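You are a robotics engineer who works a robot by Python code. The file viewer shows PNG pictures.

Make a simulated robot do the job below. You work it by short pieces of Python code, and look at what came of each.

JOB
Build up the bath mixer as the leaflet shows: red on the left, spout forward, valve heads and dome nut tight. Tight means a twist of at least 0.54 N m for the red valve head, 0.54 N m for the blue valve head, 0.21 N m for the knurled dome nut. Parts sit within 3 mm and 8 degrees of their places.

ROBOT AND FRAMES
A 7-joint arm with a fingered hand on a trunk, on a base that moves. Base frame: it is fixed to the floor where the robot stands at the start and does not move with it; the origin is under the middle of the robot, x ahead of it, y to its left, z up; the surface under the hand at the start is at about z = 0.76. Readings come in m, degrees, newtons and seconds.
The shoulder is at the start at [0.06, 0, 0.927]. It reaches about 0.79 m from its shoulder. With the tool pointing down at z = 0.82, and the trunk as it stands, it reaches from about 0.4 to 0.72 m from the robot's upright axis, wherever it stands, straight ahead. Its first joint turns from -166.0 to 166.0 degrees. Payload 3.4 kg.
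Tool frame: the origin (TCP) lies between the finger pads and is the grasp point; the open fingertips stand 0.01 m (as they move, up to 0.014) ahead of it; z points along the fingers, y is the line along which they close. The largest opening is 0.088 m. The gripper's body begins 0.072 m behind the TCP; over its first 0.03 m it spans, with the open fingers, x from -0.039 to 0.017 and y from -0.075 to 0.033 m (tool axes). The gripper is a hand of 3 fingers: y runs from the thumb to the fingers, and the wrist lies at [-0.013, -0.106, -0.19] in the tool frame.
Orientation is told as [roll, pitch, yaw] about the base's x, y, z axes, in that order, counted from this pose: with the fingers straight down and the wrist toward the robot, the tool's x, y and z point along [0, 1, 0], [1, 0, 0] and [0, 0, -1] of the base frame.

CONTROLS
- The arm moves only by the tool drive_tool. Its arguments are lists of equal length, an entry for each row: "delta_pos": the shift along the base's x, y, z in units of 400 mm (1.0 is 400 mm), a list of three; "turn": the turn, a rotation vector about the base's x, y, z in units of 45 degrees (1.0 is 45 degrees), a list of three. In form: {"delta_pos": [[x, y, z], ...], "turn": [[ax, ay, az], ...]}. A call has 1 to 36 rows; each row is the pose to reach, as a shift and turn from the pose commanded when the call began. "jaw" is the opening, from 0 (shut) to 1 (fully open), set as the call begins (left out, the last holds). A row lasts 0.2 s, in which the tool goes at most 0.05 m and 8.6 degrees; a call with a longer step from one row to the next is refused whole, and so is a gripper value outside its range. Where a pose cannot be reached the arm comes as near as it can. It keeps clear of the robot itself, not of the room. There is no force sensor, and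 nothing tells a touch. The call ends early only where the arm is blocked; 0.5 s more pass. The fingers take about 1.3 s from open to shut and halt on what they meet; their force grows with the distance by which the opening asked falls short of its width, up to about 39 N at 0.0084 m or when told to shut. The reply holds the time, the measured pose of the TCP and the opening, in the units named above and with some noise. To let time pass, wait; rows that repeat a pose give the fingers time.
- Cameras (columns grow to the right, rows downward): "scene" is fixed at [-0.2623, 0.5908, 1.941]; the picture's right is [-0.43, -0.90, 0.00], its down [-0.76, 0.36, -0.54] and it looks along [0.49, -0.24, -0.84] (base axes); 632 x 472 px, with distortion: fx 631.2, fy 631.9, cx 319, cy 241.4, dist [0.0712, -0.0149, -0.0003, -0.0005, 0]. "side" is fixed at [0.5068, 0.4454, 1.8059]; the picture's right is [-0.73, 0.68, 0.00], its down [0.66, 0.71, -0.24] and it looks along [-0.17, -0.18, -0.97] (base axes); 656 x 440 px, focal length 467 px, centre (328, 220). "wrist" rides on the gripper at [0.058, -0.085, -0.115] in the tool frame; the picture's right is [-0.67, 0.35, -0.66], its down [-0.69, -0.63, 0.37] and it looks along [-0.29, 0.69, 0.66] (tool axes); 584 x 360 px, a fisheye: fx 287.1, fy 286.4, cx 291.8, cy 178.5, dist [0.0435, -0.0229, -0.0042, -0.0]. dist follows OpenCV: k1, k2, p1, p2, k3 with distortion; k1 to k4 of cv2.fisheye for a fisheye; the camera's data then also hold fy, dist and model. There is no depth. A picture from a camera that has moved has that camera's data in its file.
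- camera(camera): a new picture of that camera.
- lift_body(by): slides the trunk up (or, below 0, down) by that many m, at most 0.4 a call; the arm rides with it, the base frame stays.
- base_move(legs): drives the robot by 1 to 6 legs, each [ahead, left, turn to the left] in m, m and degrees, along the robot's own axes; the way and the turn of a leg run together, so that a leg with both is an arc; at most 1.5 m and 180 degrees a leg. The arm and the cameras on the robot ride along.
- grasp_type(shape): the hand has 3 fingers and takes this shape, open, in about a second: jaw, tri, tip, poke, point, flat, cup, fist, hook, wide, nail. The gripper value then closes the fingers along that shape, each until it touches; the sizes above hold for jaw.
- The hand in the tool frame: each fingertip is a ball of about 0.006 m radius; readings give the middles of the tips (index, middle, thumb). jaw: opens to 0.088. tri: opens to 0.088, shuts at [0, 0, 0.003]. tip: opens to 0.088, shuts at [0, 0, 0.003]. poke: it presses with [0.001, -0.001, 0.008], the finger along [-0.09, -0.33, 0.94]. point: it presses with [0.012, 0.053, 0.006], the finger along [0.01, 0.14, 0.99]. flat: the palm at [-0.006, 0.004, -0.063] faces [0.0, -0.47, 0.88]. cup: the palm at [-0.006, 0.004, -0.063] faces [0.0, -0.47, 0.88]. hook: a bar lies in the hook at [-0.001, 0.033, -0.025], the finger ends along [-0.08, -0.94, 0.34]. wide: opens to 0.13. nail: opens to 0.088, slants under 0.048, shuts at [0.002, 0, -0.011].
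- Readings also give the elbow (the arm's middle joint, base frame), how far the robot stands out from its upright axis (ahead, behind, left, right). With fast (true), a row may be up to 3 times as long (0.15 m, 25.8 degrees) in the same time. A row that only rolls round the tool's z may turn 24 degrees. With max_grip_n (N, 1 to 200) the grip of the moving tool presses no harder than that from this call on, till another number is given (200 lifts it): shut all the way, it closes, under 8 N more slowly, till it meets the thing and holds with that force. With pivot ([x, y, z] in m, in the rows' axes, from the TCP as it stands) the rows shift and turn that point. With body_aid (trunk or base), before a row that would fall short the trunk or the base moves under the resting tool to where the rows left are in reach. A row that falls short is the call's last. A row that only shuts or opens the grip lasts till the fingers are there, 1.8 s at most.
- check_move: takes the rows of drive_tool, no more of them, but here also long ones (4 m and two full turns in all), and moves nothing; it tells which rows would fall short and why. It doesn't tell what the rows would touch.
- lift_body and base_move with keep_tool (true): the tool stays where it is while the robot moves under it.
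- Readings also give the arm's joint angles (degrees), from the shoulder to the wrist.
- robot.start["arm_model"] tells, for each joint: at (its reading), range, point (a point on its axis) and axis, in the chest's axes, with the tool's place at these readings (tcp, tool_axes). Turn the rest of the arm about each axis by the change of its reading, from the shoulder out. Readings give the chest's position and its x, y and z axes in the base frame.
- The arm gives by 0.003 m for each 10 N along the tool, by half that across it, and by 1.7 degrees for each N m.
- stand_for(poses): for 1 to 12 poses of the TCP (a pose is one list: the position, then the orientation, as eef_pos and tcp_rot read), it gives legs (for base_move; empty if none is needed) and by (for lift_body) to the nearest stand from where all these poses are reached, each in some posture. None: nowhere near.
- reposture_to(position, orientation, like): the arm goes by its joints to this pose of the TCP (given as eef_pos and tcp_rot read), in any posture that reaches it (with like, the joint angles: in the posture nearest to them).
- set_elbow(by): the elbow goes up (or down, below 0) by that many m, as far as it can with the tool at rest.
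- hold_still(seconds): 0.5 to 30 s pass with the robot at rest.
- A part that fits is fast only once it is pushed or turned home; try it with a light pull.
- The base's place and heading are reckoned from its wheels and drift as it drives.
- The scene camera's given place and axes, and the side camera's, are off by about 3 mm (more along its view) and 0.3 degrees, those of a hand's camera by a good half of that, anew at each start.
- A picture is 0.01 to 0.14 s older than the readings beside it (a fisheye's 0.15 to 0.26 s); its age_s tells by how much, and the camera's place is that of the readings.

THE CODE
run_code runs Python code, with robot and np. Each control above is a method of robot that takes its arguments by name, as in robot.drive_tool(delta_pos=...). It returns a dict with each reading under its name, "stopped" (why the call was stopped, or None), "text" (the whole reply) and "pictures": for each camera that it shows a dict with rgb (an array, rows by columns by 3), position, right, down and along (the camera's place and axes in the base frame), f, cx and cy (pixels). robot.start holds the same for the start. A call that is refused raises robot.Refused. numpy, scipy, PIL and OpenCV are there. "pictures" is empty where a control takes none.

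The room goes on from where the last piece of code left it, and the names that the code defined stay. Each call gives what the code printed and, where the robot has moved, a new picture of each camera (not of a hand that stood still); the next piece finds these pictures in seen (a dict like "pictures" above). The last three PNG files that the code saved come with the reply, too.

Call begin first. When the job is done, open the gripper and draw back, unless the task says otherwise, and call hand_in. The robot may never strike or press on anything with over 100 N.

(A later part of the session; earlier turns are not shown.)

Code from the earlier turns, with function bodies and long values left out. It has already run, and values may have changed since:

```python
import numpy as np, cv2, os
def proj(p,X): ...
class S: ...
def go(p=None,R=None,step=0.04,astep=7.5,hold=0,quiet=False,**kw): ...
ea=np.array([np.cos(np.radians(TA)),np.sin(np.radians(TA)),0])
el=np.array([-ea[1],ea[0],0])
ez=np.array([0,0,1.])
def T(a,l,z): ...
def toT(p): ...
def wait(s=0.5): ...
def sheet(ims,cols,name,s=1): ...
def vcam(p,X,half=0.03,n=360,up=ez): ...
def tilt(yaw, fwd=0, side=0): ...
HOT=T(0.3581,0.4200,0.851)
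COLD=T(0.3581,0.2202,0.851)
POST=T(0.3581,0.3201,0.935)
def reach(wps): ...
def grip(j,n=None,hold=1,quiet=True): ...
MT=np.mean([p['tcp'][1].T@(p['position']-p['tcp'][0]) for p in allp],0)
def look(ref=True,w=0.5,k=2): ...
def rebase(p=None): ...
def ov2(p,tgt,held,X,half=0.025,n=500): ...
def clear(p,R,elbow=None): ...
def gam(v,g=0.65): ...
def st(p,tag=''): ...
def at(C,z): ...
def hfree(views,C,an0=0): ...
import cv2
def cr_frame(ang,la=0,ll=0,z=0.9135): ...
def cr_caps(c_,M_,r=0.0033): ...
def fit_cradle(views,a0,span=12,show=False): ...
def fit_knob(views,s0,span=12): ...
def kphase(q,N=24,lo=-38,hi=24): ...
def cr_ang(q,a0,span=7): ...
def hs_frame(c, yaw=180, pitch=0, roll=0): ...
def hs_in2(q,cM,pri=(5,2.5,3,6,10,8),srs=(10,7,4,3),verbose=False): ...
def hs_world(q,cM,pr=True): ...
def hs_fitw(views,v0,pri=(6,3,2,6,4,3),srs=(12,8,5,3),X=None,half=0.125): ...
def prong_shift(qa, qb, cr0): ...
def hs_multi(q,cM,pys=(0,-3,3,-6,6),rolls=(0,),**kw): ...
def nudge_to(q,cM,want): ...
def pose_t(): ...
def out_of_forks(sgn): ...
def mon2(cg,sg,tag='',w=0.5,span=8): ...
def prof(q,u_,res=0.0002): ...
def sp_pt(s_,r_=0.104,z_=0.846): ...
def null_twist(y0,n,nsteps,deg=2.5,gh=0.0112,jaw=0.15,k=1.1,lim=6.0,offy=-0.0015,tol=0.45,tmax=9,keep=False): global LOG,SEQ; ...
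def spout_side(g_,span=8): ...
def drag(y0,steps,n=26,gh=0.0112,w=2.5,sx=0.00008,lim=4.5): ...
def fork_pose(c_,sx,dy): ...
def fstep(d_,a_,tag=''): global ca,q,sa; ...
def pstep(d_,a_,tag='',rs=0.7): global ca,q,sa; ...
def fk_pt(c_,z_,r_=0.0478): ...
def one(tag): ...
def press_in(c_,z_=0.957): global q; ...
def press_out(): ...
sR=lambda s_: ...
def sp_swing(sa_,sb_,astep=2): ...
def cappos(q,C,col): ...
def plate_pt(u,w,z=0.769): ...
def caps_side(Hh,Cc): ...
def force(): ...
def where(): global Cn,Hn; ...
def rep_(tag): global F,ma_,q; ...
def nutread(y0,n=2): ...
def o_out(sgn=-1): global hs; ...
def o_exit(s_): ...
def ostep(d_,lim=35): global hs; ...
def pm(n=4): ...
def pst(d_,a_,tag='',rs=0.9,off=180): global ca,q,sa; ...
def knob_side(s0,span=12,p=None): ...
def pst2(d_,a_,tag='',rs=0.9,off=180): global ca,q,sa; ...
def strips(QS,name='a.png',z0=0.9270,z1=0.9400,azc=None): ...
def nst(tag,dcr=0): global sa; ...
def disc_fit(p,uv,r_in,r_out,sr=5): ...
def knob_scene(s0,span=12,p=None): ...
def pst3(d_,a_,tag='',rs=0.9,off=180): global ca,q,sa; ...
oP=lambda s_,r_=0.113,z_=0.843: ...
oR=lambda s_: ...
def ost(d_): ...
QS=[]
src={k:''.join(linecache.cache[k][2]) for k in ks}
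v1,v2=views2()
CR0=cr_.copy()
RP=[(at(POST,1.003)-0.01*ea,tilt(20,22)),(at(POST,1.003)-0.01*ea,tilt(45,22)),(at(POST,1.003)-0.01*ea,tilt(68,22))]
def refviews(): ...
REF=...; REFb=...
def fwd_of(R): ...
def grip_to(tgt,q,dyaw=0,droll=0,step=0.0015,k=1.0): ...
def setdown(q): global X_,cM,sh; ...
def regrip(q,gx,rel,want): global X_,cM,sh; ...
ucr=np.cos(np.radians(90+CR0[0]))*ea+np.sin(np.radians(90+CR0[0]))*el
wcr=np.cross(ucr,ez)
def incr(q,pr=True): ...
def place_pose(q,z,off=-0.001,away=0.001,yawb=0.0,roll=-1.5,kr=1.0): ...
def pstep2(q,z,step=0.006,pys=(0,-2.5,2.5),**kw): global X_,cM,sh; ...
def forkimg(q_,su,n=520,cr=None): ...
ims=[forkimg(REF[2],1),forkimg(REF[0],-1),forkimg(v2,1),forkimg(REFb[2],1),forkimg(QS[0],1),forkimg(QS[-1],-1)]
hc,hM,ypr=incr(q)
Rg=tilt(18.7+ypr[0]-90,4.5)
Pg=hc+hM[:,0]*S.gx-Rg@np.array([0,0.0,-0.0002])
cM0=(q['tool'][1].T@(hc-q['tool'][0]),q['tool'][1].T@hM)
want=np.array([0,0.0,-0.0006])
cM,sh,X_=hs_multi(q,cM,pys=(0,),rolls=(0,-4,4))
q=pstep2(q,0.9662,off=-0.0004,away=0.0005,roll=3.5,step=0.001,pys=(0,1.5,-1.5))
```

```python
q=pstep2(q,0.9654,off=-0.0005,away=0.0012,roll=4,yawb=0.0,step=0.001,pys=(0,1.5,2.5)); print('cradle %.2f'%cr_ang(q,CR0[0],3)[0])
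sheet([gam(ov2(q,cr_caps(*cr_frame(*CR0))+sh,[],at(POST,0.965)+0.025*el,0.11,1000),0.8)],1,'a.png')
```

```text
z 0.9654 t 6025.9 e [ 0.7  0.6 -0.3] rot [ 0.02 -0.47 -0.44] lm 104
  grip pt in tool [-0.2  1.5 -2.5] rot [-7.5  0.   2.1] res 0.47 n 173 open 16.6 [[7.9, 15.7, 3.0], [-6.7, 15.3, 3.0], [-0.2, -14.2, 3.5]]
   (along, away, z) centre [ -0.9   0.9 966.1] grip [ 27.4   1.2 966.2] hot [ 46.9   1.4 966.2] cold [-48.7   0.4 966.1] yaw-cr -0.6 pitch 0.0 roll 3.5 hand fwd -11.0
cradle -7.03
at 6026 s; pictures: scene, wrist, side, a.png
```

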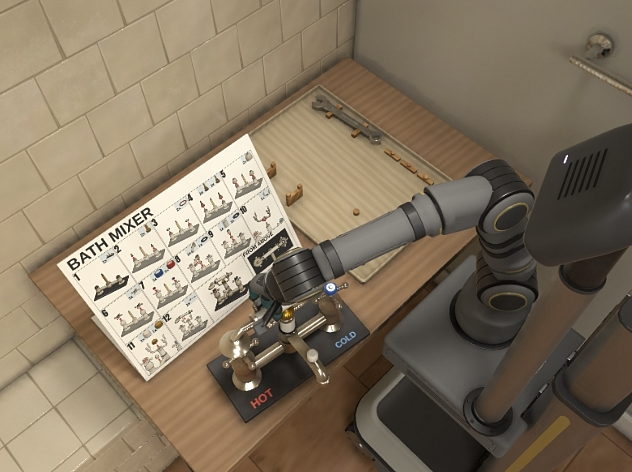

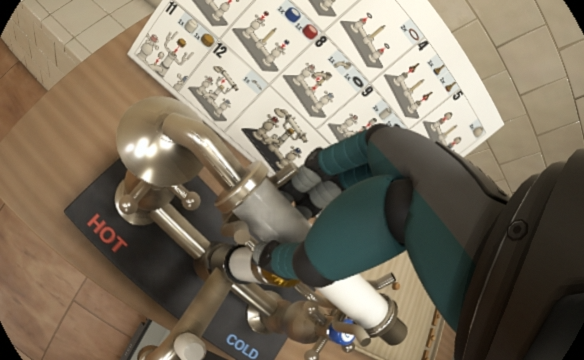

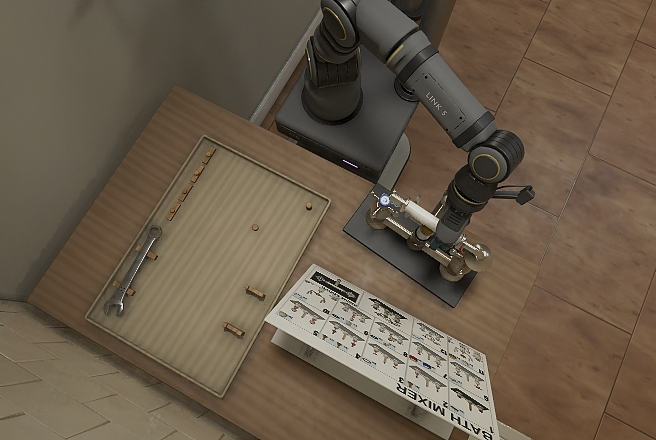

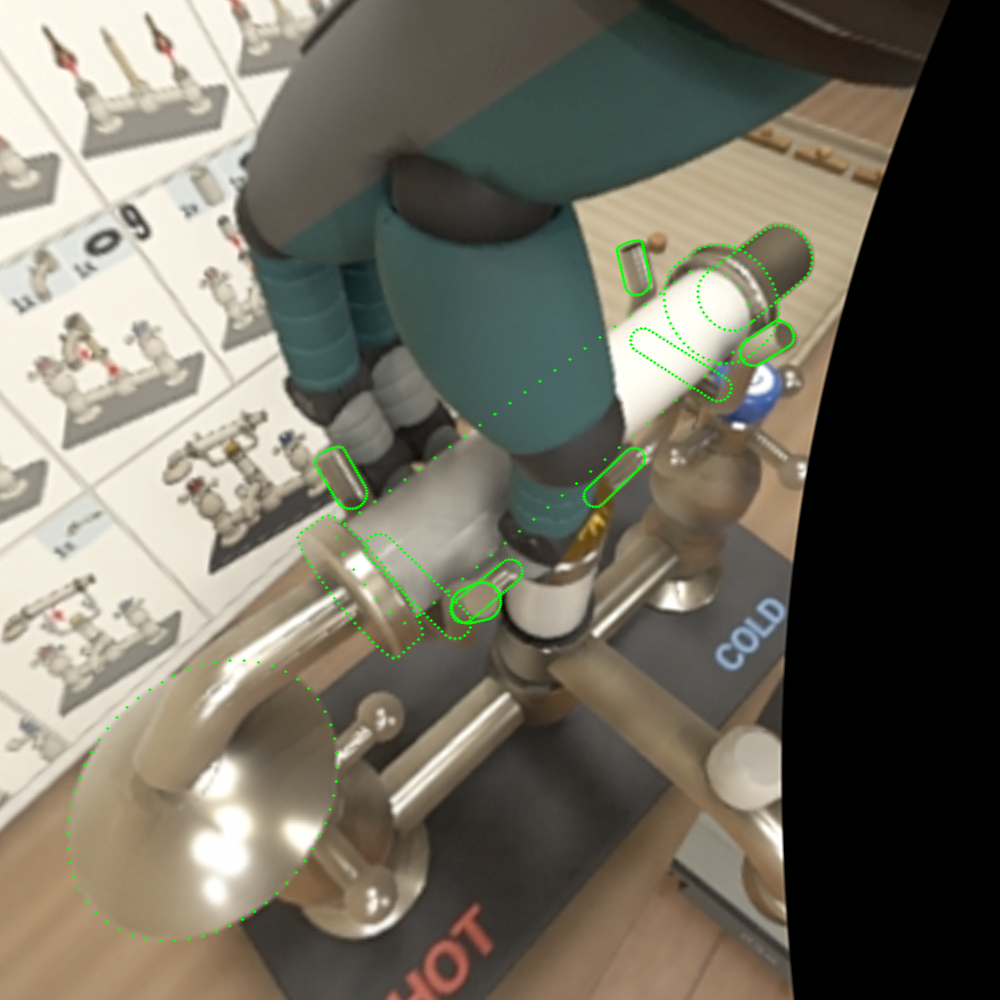

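```python
go(S.p+0.0009*wcr+0.0004*ez,S.R,quiet=True); q=look(); cM,sh,X_=hs_multi(q,cM,pys=(0,),rolls=(0,-3,3)); incr(q); print('    cradle %.2f'%cr_ang(q,CR0[0],3)[0])
for j_ in (0.226,0.262):
    grip(j_,n=18,hold=2); q=look(); print('jaw',j_,end=''); cM,sh,X_=hs_multi(q,cM,pys=(0,),rolls=(0,-4,4)); c_,M_,ypr=incr(q); print('    cradle %.2f'%cr_ang(q,CR0[0],3)[0])
    if not 1.5<ypr[2]<6.5: break
```

```text
grip pt in tool [ 0.3  0.8 -2. ] rot [-7.7 -0.5  2.2] res 0.48 n 165 open 18.2 [[6.5, 15.9, 3.9], [-8.6, 14.6, 2.1], [0.1, -15.8, 2.7]]
   (along, away, z) centre [ -0.8   1.  966.4] grip [ 27.5   1.2 966.3] hot [ 47.    1.4 966.2] cold [-48.6   0.5 966.6] yaw-cr -0.6 pitch -0.2 roll 3.6 hand fwd -11.3
    cradle -7.03
jaw 0.226  grip pt in tool [ 0.2  0.1 -0.6] rot [-7.8 -0.2  2.1] res 0.59 n 169 open 18.9 [[6.8, 15.9, 3.6], [-7.9, 16.1, 3.1], [0.0, -17.1, 2.6]]
   (along, away, z) centre [ -0.9   0.9 965.9] grip [ 27.4   1.1 965.9] hot [ 46.9   1.3 965.9] cold [-48.7   0.4 965.8] yaw-cr -0.6 pitch 0.1 roll 3.5 hand fwd -11.3
    cradle -7.03
jaw 0.262  grip pt in tool [ 0.1 -0.1 -0.8] rot [-7.7 -0.2  2.2] res 0.49 n 168 open 22.9 [[6.8, 15.9, 3.6], [-7.8, 16.9, 1.9], [-0.5, -17.8, 2.6]]
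   (along, away, z) centre [ -0.9   0.7 965.8] grip [ 27.4   1.  965.8] hot [ 46.9   1.2 965.9] cold [-48.7   0.2 965.8] yaw-cr -0.6 pitch 0.1 roll 3.6 hand fwd -11.3
    cradle -7.03
at 6030 s; pictures: scene, wrist, side
```

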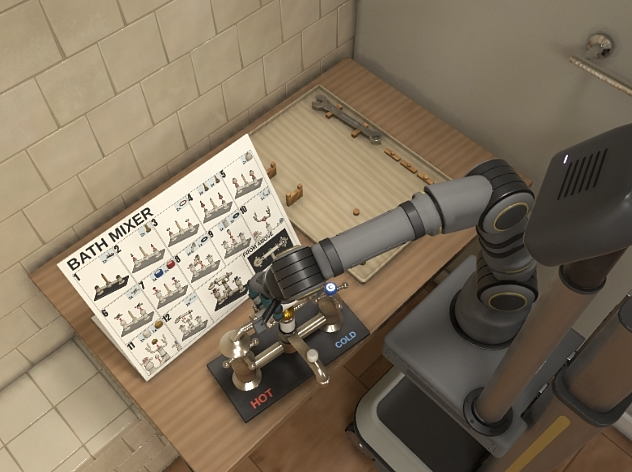

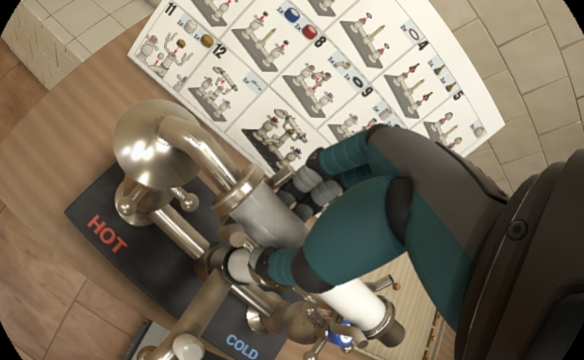

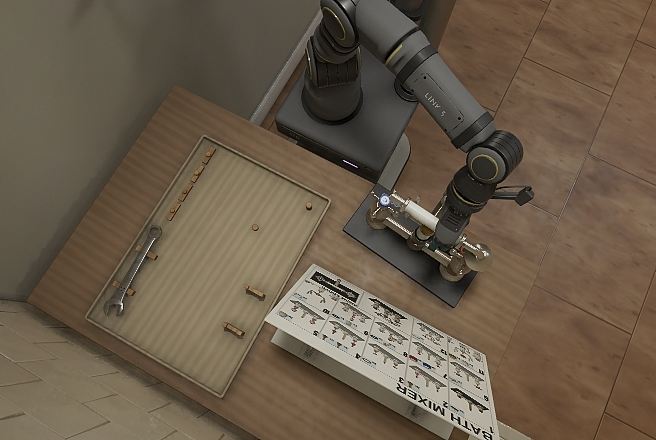

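```python
for j_ in (0.298,0.335,0.39):
    grip(j_,n=18,hold=2); q=look(); print('jaw',j_,end=''); cM,sh,X_=hs_multi(q,cM,pys=(0,),rolls=(0,-4,4)); c_,M_,ypr=incr(q); print('    cradle %.2f'%cr_ang(q,CR0[0],3)[0])
q=look(w=8); cM,sh,X_=hs_multi(q,cM,pys=(0,),rolls=(0,-4,4)); c_,M_,ypr=incr(q)
sheet([gam(ov2(q,cr_caps(*cr_frame(*CR0))+sh,[],at(POST,0.965)+0.025*el,0.11,1000),0.8)],1,'a.png')
```

```text
jaw 0.298  grip pt in tool [ 0.3  0.2 -0.4] rot [-6.8 -0.2  2.1] res 0.50 n 159 open 26.4 [[6.3, 19.3, 3.1], [-8.1, 18.5, 3.7], [0.7, -20.0, 2.4]]
   (along, away, z) centre [ -0.8   0.9 965.8] grip [ 27.5   1.2 965.8] hot [ 47.    1.4 965.8] cold [-48.6   0.4 965.8] yaw-cr -0.6 pitch 0.1 roll 4.6 hand fwd -11.3
    cradle -7.03
jaw 0.335  grip pt in tool [ 0.3  0.2 -0.4] rot [-6.7 -0.2  2.1] res 0.52 n 162 open 29.3 [[6.7, 20.6, 3.3], [-7.8, 21.4, 3.5], [-0.4, -21.4, 2.8]]
   (along, away, z) centre [ -0.8   0.9 965.8] grip [ 27.5   1.1 965.8] hot [ 47.    1.3 965.8] cold [-48.6   0.4 965.8] yaw-cr -0.6 pitch 0.1 roll 4.6 hand fwd -11.3
    cradle -7.03
jaw 0.39  grip pt in tool [ 0.3  0.1 -0.5] rot [-6.6 -0.2  2.1] res 0.46 n 161 open 33.4 [[6.5, 23.2, 2.7], [-8.6, 22.7, 4.0], [-1.7, -22.8, 1.7]]
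   (along, away, z) centre [ -0.8   0.9 965.8] grip [ 27.5   1.1 965.9] hot [ 47.    1.3 965.9] cold [-48.6   0.4 965.8] yaw-cr -0.6 pitch 0.1 roll 4.7 hand fwd -11.3
    cradle -7.03
  grip pt in tool [ 0.3  0.1 -0.5] rot [-6.6 -0.1  2.1] res 0.48 n 164 open 33.4 [[6.5, 23.2, 2.7], [-8.6, 22.7, 4.0], [-1.7, -22.8, 1.7]]
   (along, away, z) centre [ -0.8   0.9 965.9] grip [ 27.5   1.2 965.9] hot [ 47.    1.4 965.9] cold [-48.6   0.4 965.8] yaw-cr -0.6 pitch 0.1 roll 4.7 hand fwd -11.3
at 6042 s; pictures: scene, wrist, side, a.png
```

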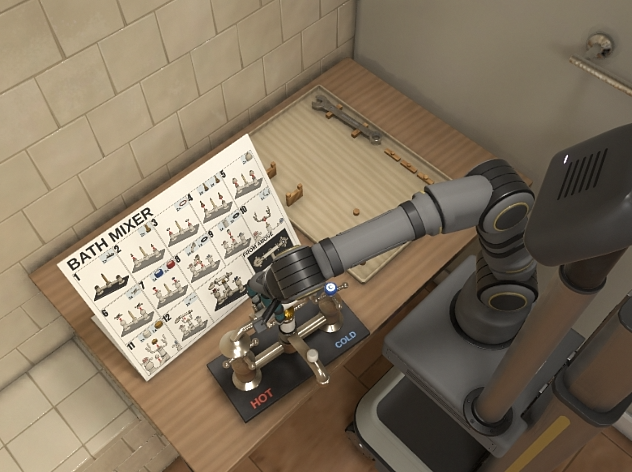

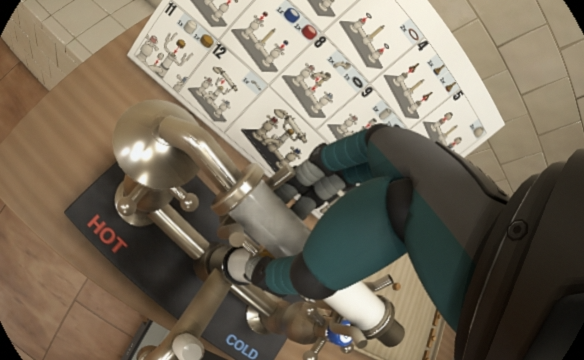

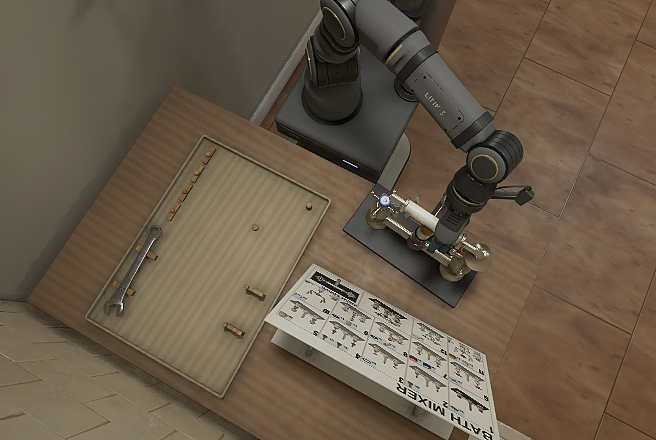

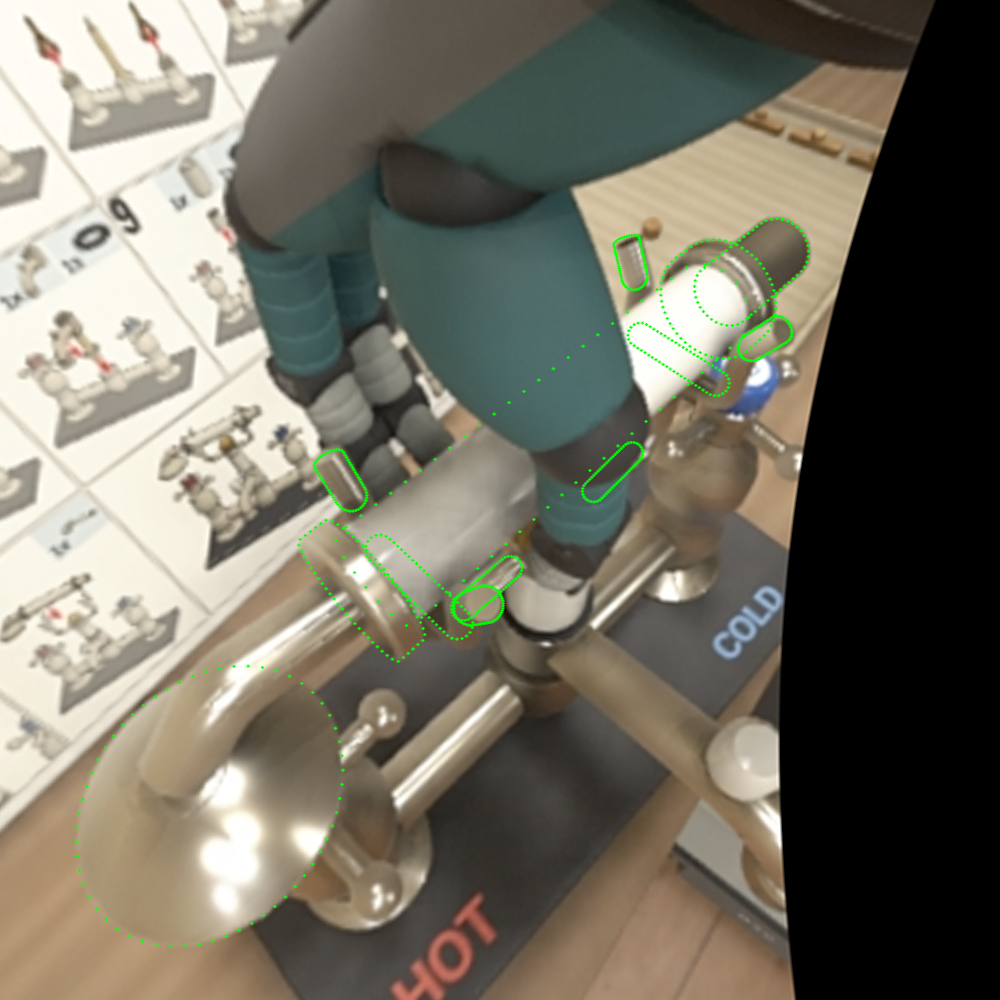

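```python
rebase(q); c_,M_,ypr=hs_world(q,cM,False); hv0=np.r_[toT(c_),ypr]
go(S.p-0.008*S.R[:,2]-0.0015*ucr,S.R,step=0.004,quiet=True); go(S.p-0.018*S.R[:,2]-0.002*ucr,S.R,step=0.008,quiet=True); go(at(S.p,1.025),S.R,step=0.015,quiet=True)
grip(0.42,n=15)
wps=[(at(POST,1.025)+0.03*el+0.02*ea,tilt(18)),(at(POST,1.025)+0.02*el,tilt(45)),(at(POST,1.025)+0.0*el+0.01*ea,tilt(75)),(at(POST,1.025)+0.04*el+0.02*ea,tilt(100)),(at(POST,1.025)-0.03*el+0.03*ea,tilt(40))]
r=reach(wps); print(r[0]); assert r[0]
FV=[]
for w_ in wps:
    go(*w_,quiet=True,step=0.025); FV.append(look(w=0.8,k=3)); print(FV[-1]['nlm'],S.last['joint angles'])
hv,sh,X_=hs_fitw(FV,hv0,pri=(5,5,5,6,3,3),srs=(9,6,4,3,3))
for q_ in FV: hs_fitw([q_],hv,srs=(6,4,3))
d_=T(*hv[:3])-POST; um=np.cos(np.radians(90+S.MA))*ea+np.sin(np.radians(90+S.MA))*el; wm=np.cross(um,ez)
print('handset centre from post axis: along %.1f away %.1f mm; yaw rel %.1f'%(d_@um*1000,d_@wm*1000,hv[3]-90-S.MA))
cr2=fit_cradle(FV,-7,3); sa2,kc_=fit_knob(FV[1:],-8.3,4); print('rel cradle %.1f spout %.1f'%(cr2[0]-S.MA,sa2-S.MA))
sheet([gam(ov2(q_,sh+cr_caps(*cr_frame(*cr2))[2:4]+cr_caps(*cr_frame(*cr2))[6:8],[],at(POST,0.958)+0.025*el,0.115,760),0.8) for q_ in (FV[0],FV[1],FV[3],FV[4])],2,'a.png')
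```

```text
True
123 [-41.3, 8.4, 29.5, 84.9, -39.8, 77.2, 76.5]
85 [-36.1, -4.8, 26.5, 98.3, -22.9, 57.4, 44.2]
43 [-37.9, -9.5, 11.4, 103.2, 7.5, 49.2, -9.8]
28 [-39.2, 3.5, 8.1, 89.7, 23.1, 57.1, -41.7]
121 [-33.4, -10.7, 20.1, 104.1, -19.0, 55.3, 39.3]
  handset [348.4 332.9 965.8] yaw 82.7 pitch -0.3 roll 5.1 res 0.80 n 890
  handset [347.9 332.5 965.9] yaw 83.0 pitch 0.7 roll 5.0 res 0.48 n 176
  handset [348.9 332.7 965.7] yaw 82.6 pitch -0.4 roll 6.3 res 0.89 n 177
  handset [348.  333.  966.4] yaw 82.4 pitch -0.9 roll 5.7 res 0.51 n 181
  handset [348.3 333.3 967. ] yaw 82.7 pitch -0.8 roll 4.8 res 0.31 n 153
  handset [348.2 333.1 966.5] yaw 82.4 pitch -1.0 roll 4.9 res 0.44 n 198
handset centre from post axis: along -0.1 away 1.2 mm; yaw rel 0.5
cradle ang -7.9 lean a 0.1 l 1.0 score 0.45
spout ang -8.4 r 79.5 knob z 881.8 score 0.76
rel cradle -0.0 spout -0.6
at 6057 s; pictures: scene, wrist, side, a.png
```

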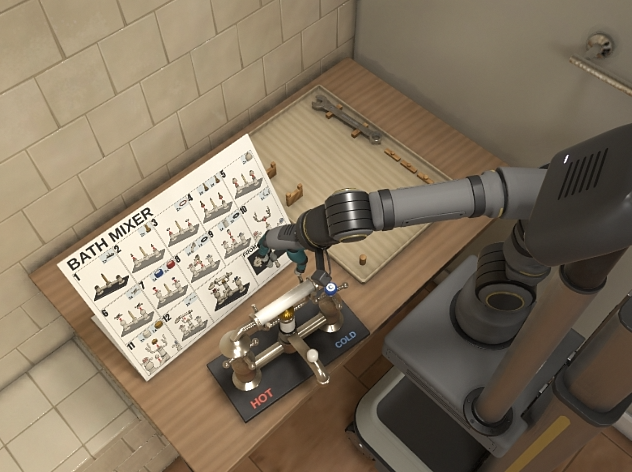

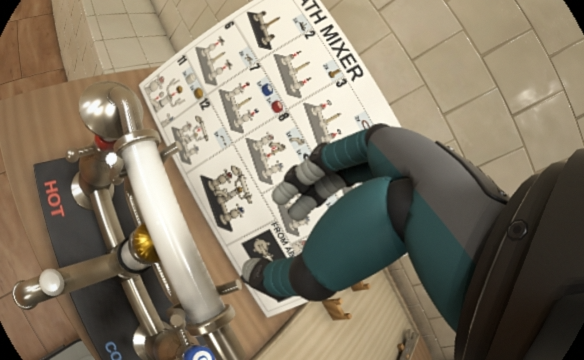

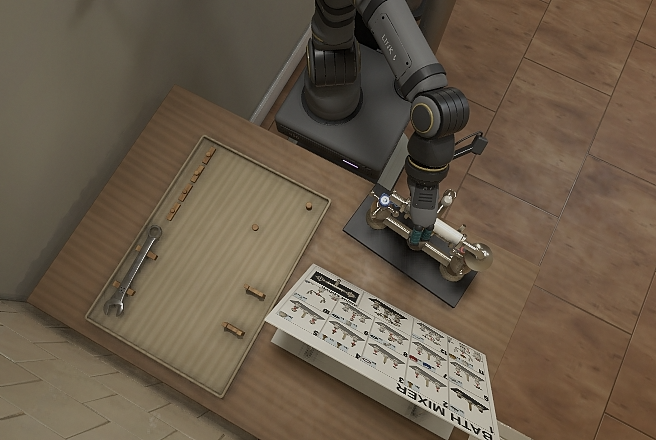

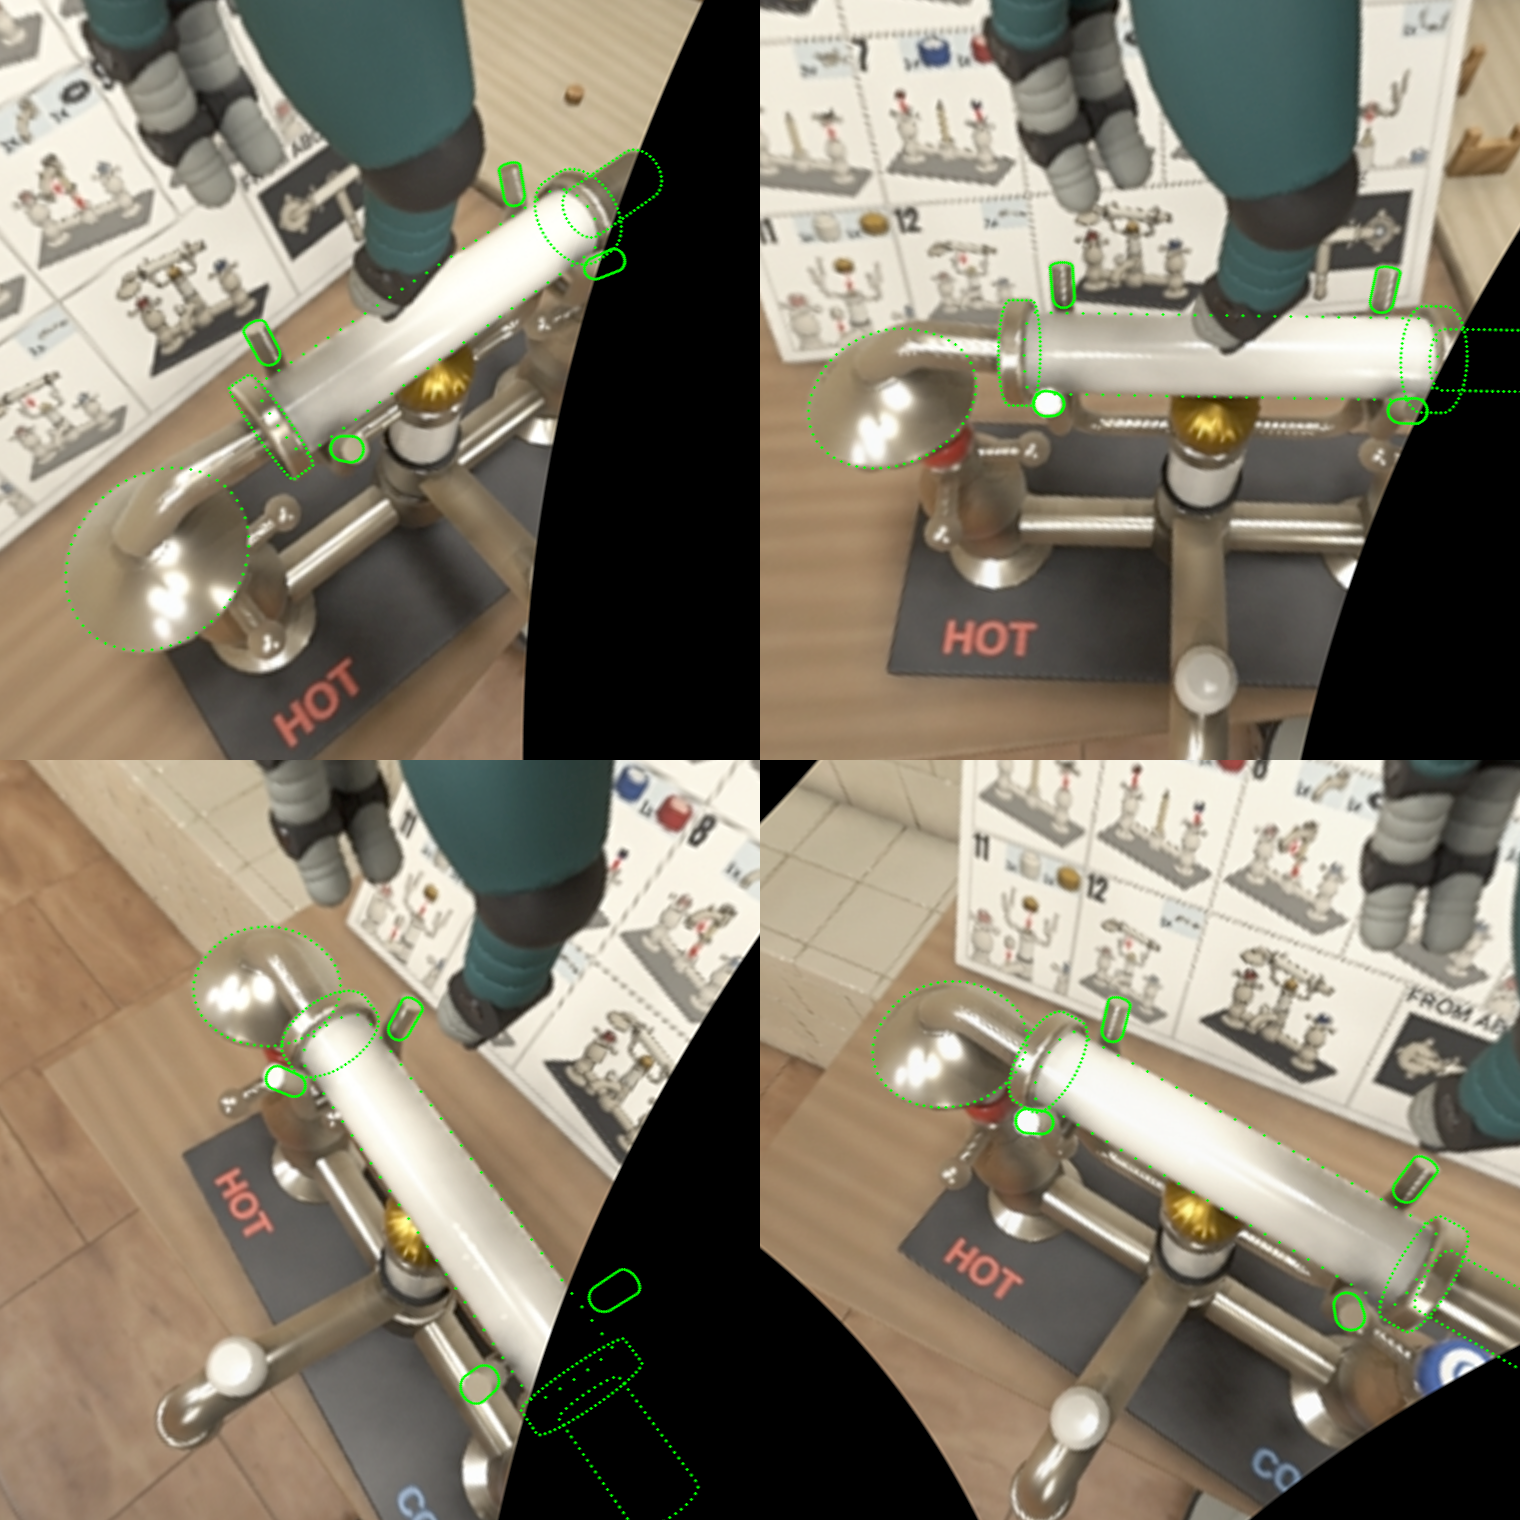

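```python
RP=[(p_+0.003*ez,R_) for p_,R_ in RP]
r=reach([(at(POST,1.025),tilt(45,10))]+RP); print(r[0]); assert r[0]
go(at(POST,1.025),tilt(30,12),quiet=True); go(RP[0][0]+0.012*ez,RP[0][1],quiet=True); rebase(look())
NOW=refviews()
for a_,a2,b_ in zip(REF,REFb,NOW):
    print('before %.2f %.2f now %.2f'%(kphase(a_)[0],kphase(a2)[0],kphase(b_)[0]),prong_shift(a_,b_,CR0)[0])
hv2,sh,X_=hs_fitw(NOW,hv,srs=(6,4,3))
strips([REF[0],REFb[0],NOW[0],REF[1],REFb[1],NOW[1],REF[2],REFb[2],NOW[2]],'b.png',z0=0.926,z1=0.945,azc=int(np.degrees(np.arctan2(*(REF[1]['position']-POST)[[1,0]]))))
sheet([gam(vcam(q_,at(POST,0.935),0.022,440),0.8) for q_ in REF+NOW],3,'a.png')
```

```text
True
106 [-0.4 -0.1  0.1] phase -3.94 (0.014) n 25 [-31.5, -7.1, 46.0, 112.1, -57.5, 68.1, 97.9]
65 [-0.1 -0.2 -0.1] phase -2.71 (0.017) n 26 [-37.2, -22.0, 29.0, 125.1, -46.8, 35.5, 72.3]
36 [ 0.2 -0.3  0.1] phase -4.06 (0.017) n 24 [-60.5, -25.1, -1.7, 130.0, -28.7, 18.4, 32.2]
before -3.71 -4.13 now -3.94 [(-0.18, [-0.25, 0.0], 0.74), (-0.29, [0.12, -0.12], 0.91), (-5.72, [3.75, 1.88], 0.73), (0.01, [0.62, -1.75], 0.99)]
before -3.42 -3.77 now -2.71 [(5.44, [-3.75, 2.5], 0.73), (-0.45, [0.38, 0.0], 0.94), (-0.27, [-0.12, 0.12], 0.84), (2.64, [0.12, -3.0], 0.82)]
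before -3.76 -3.52 now -4.06 [(3.05, [1.63, 3.75], 0.49), (-0.64, [0.5, -0.25], 0.89), (-0.73, [-0.5, 0.25], 0.9), (1.98, [0.25, -1.38], 0.88)]
  handset [348.8 333.  965.5] yaw 82.3 pitch -0.3 roll 6.8 res 0.90 n 522
at 6069 s; pictures: scene, wrist, side, b.png, a.png
```

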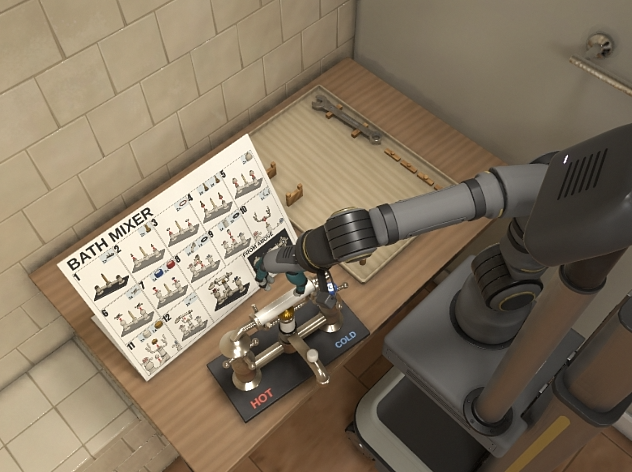

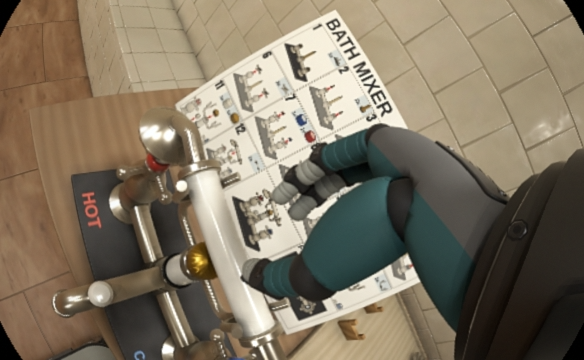

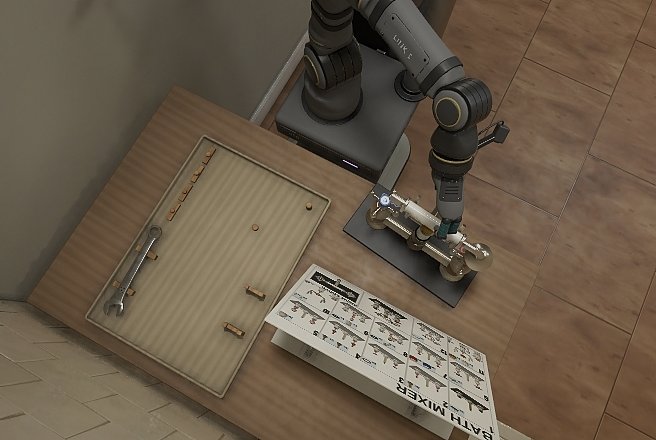

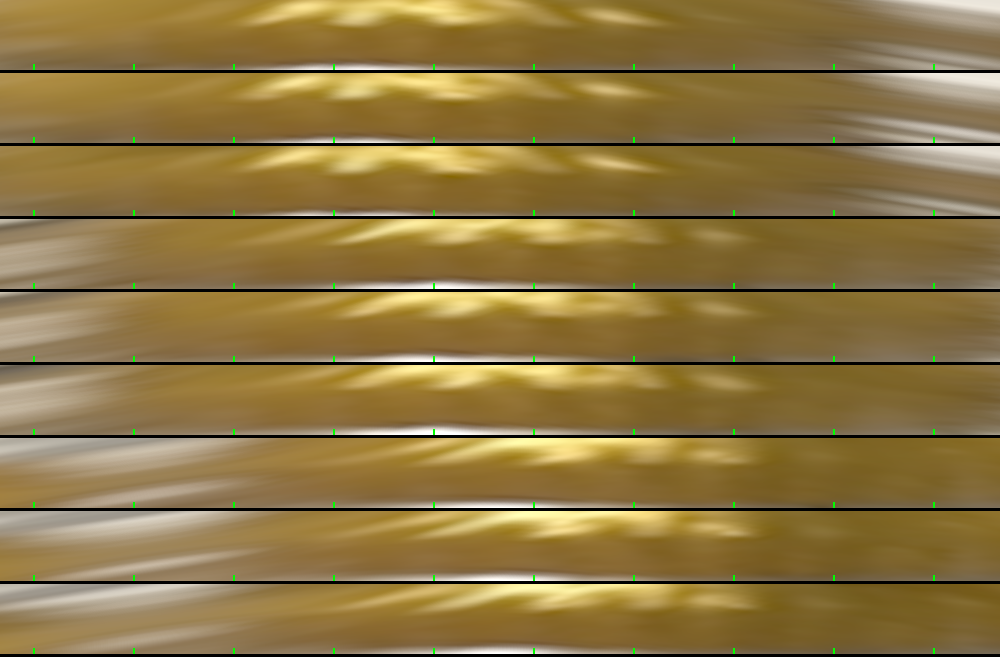

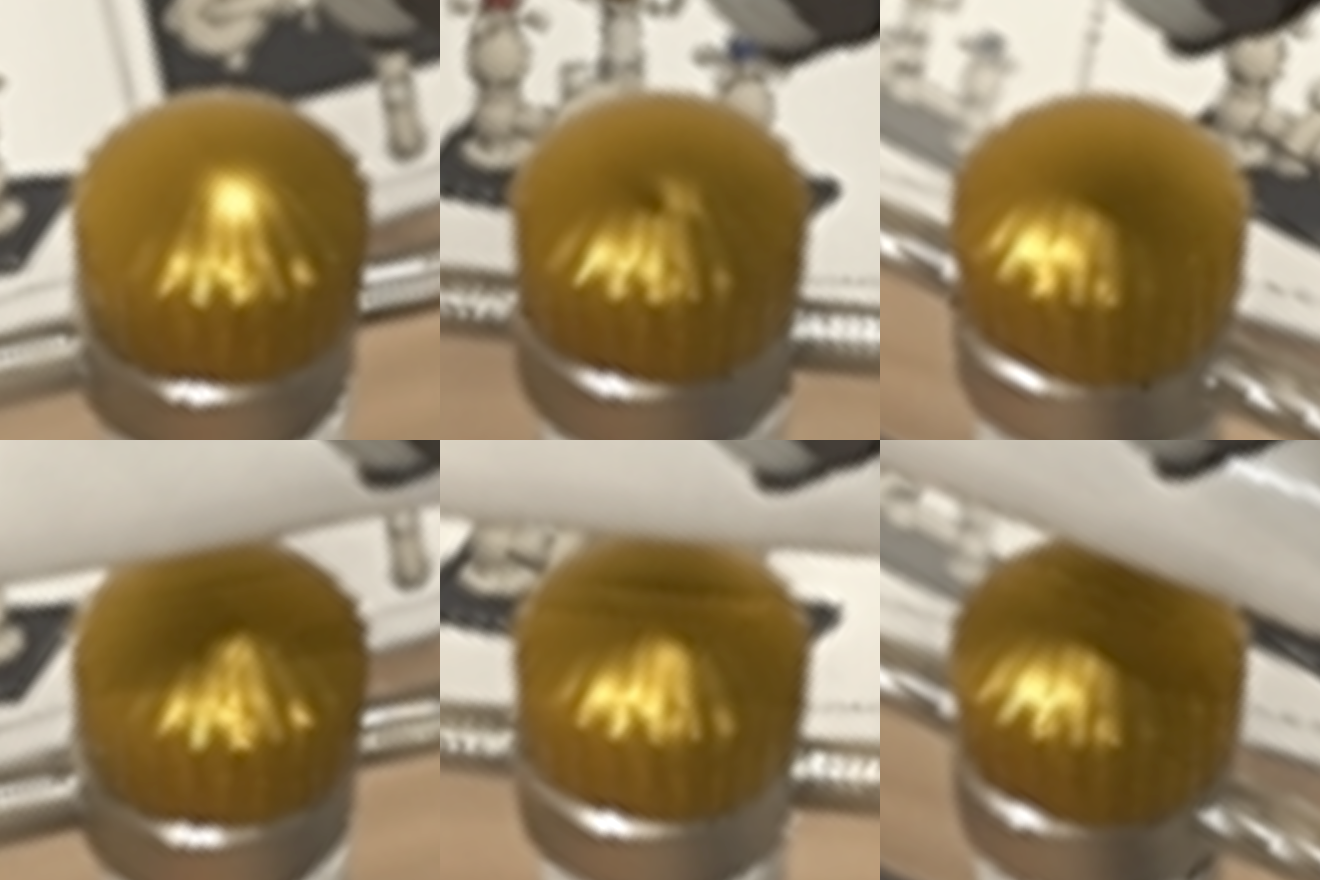

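```python
hc,hM=hs_frame(T(*hv[:3]),*hv[3:6])
def axis_view(x_cam,yaw,z=1.04,fwd=0):
    R_=tilt(yaw,fwd); p_=at(hc+um*x_cam,0)-at(R_@MT,0)+z*ez; return p_,R_
AV=[axis_view(-0.045,75),axis_view(0.0,70),axis_view(0.03,72,fwd=-10)]
for w_ in AV: print(toT(w_[0]).round(3),{k:float(v) for k,v in clear(*w_).items()})
r=reach([(at(POST,1.04),tilt(55))]+AV); print(r[0]); assert r[0]
go(at(POST,1.04),tilt(55),quiet=True)
A1=[]
for w_ in AV:
    go(*w_,quiet=True,step=0.025); q=look(w=0.8,k=3); A1.append(q); print('lm',q['nlm'],'cam off plane mm %.1f'%((q['position']-hc)@wm*1000),end=' '); v_,sh,X_=hs_fitw([q],hv,srs=(8,5,3,3))
t1=S.last['time_s']; wait(30); wait(20); q=look(k=3); print(S.last['time_s']-t1,'s later',end=' '); v_,sh,X_=hs_fitw([q],hv,srs=(8,5,3,3))
Xh=hc+hM[:,0]*0.085
a_=vcam(A1[-1],Xh,0.055,600); b_=vcam(q,Xh,0.055,600)
df=np.clip(np.abs(a_['rgb'].astype(float)-b_['rgb'].astype(float))*6,0,255).astype(np.uint8)
sheet([gam(ov2(q,sh,[],Xh,0.055,600),0.8),df],2,'a.png')
```

```text
[0.436 0.325 1.04 ] {'cam': 0.301, 'wrist': 0.274, 'body': 0.205, 'fore': 0.284, 'tips': 0.155}
[0.445 0.362 1.04 ] {'cam': 0.296, 'wrist': 0.273, 'body': 0.2, 'fore': 0.283, 'tips': 0.143}
[0.436 0.378 1.04 ] {'cam': 0.298, 'wrist': 0.273, 'body': 0.2, 'fore': 0.283, 'tips': 0.148}
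True
lm 76 cam off plane mm 0.7   handset [349.2 332.8 967. ] yaw 82.9 pitch -0.5 roll 4.7 res 0.45 n 196
lm 68 cam off plane mm -0.3   handset [349.  332.8 966.8] yaw 82.8 pitch -0.3 roll 4.5 res 0.28 n 158
lm 55 cam off plane mm 1.6   handset [348.9 332.9 966.7] yaw 82.7 pitch -0.2 roll 4.8 res 0.36 n 162
50.5 s later   handset [348.9 332.9 966.7] yaw 82.7 pitch -0.2 roll 4.8 res 0.37 n 163
at 6127 s; pictures: scene, wrist, side, a.png
```

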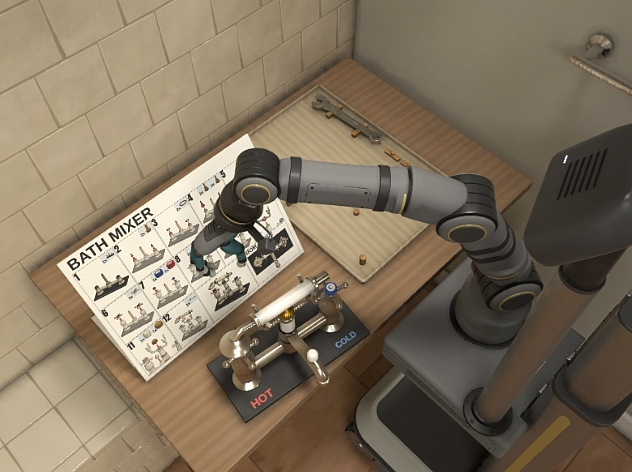

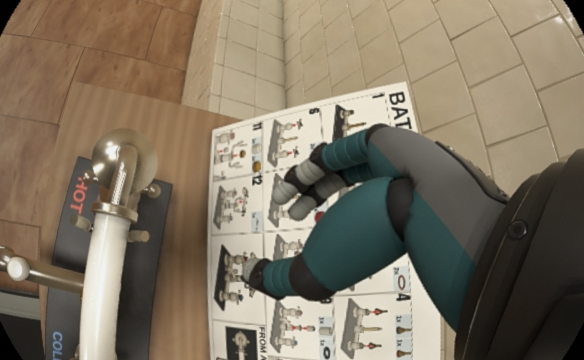

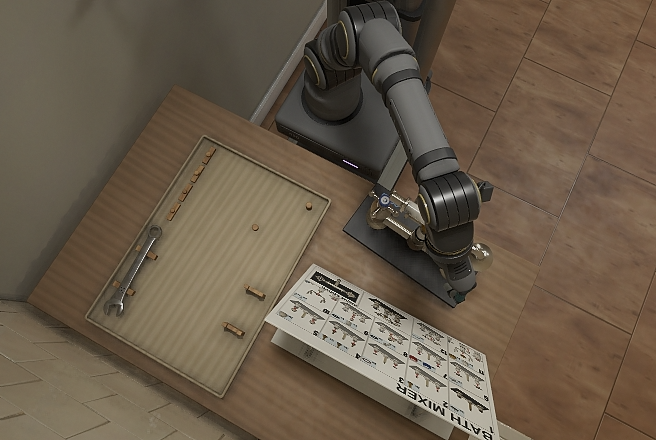

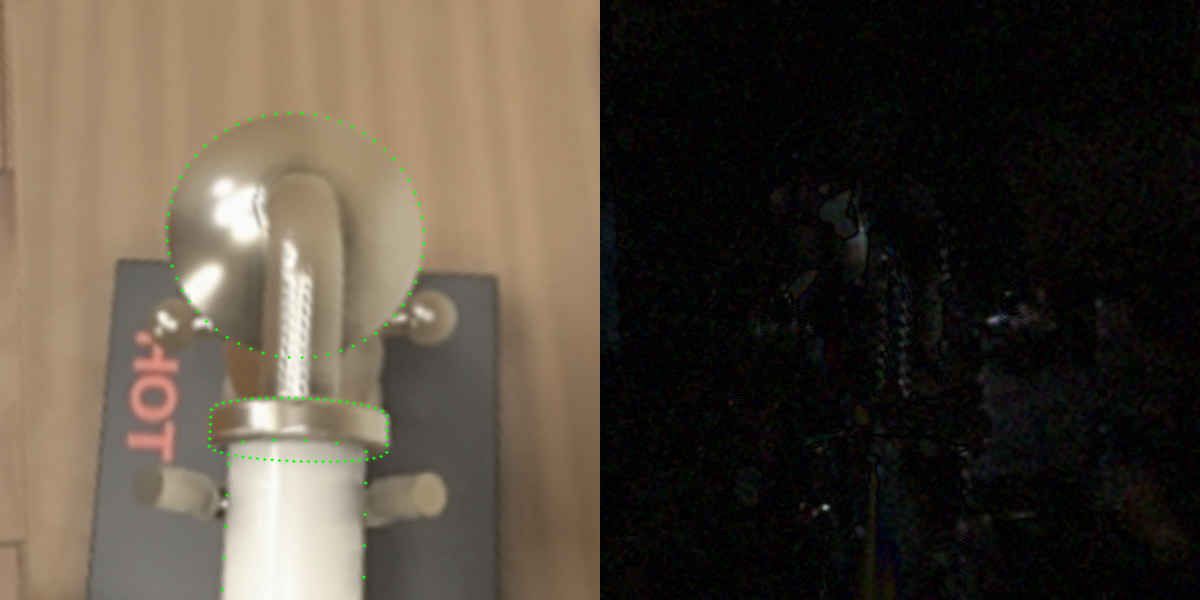

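```python
print([k for k,s in src.items() if 'hfree(' in s][-6:])
ws=[(at(COLD,1.03)+0.0*ea+0.01*el,tilt(20)),(at(COLD,1.03)+0.01*ea+0.02*el,tilt(48)),(at(HOT,1.035)-0.01*ea-0.0*el,tilt(15,12)),(at(HOT,1.035)-0.01*ea-0.01*el,tilt(45,12))]
r=reach([(at(POST,1.04),tilt(45))]+ws); print(r[0]); assert r[0]
go(at(POST,1.045),tilt(45),quiet=True); CV=[]
for w_ in ws:
    go(*w_,quiet=True,step=0.025); CV.append(look(w=0.8,k=3))
vC,shC=hfree(CV[:2],COLD,S.MA); vH,shH=hfree(CV[2:],HOT,S.MA); print('MA',S.MA)
ims=[gam(ov2(q_,shC,[],at(COLD,0.88),0.06,500),0.8) for q_ in CV[:2]]+[gam(ov2(q_,shH,[],at(HOT,0.88),0.06,500),0.8) for q_ in CV[2:]]
sheet(ims,2,'a.png')
go(at(POST,1.05),tilt(30,10),quiet=True); print(S.last['joint angles'])
```

```text
['code166', 'code179', 'code413', 'code531']
True
handle [ -0.4   0.2 883.4] arms -14.3 score 0.42
handle [ -0.2  -0.4 882.1] arms -3.8 score 0.30
MA -7.831745495239587
[-67.8, -8.4, 3.2, 101.4, -42.9, 65.8, 70.7]
at 6139 s; pictures: scene, wrist, side, a.png
```

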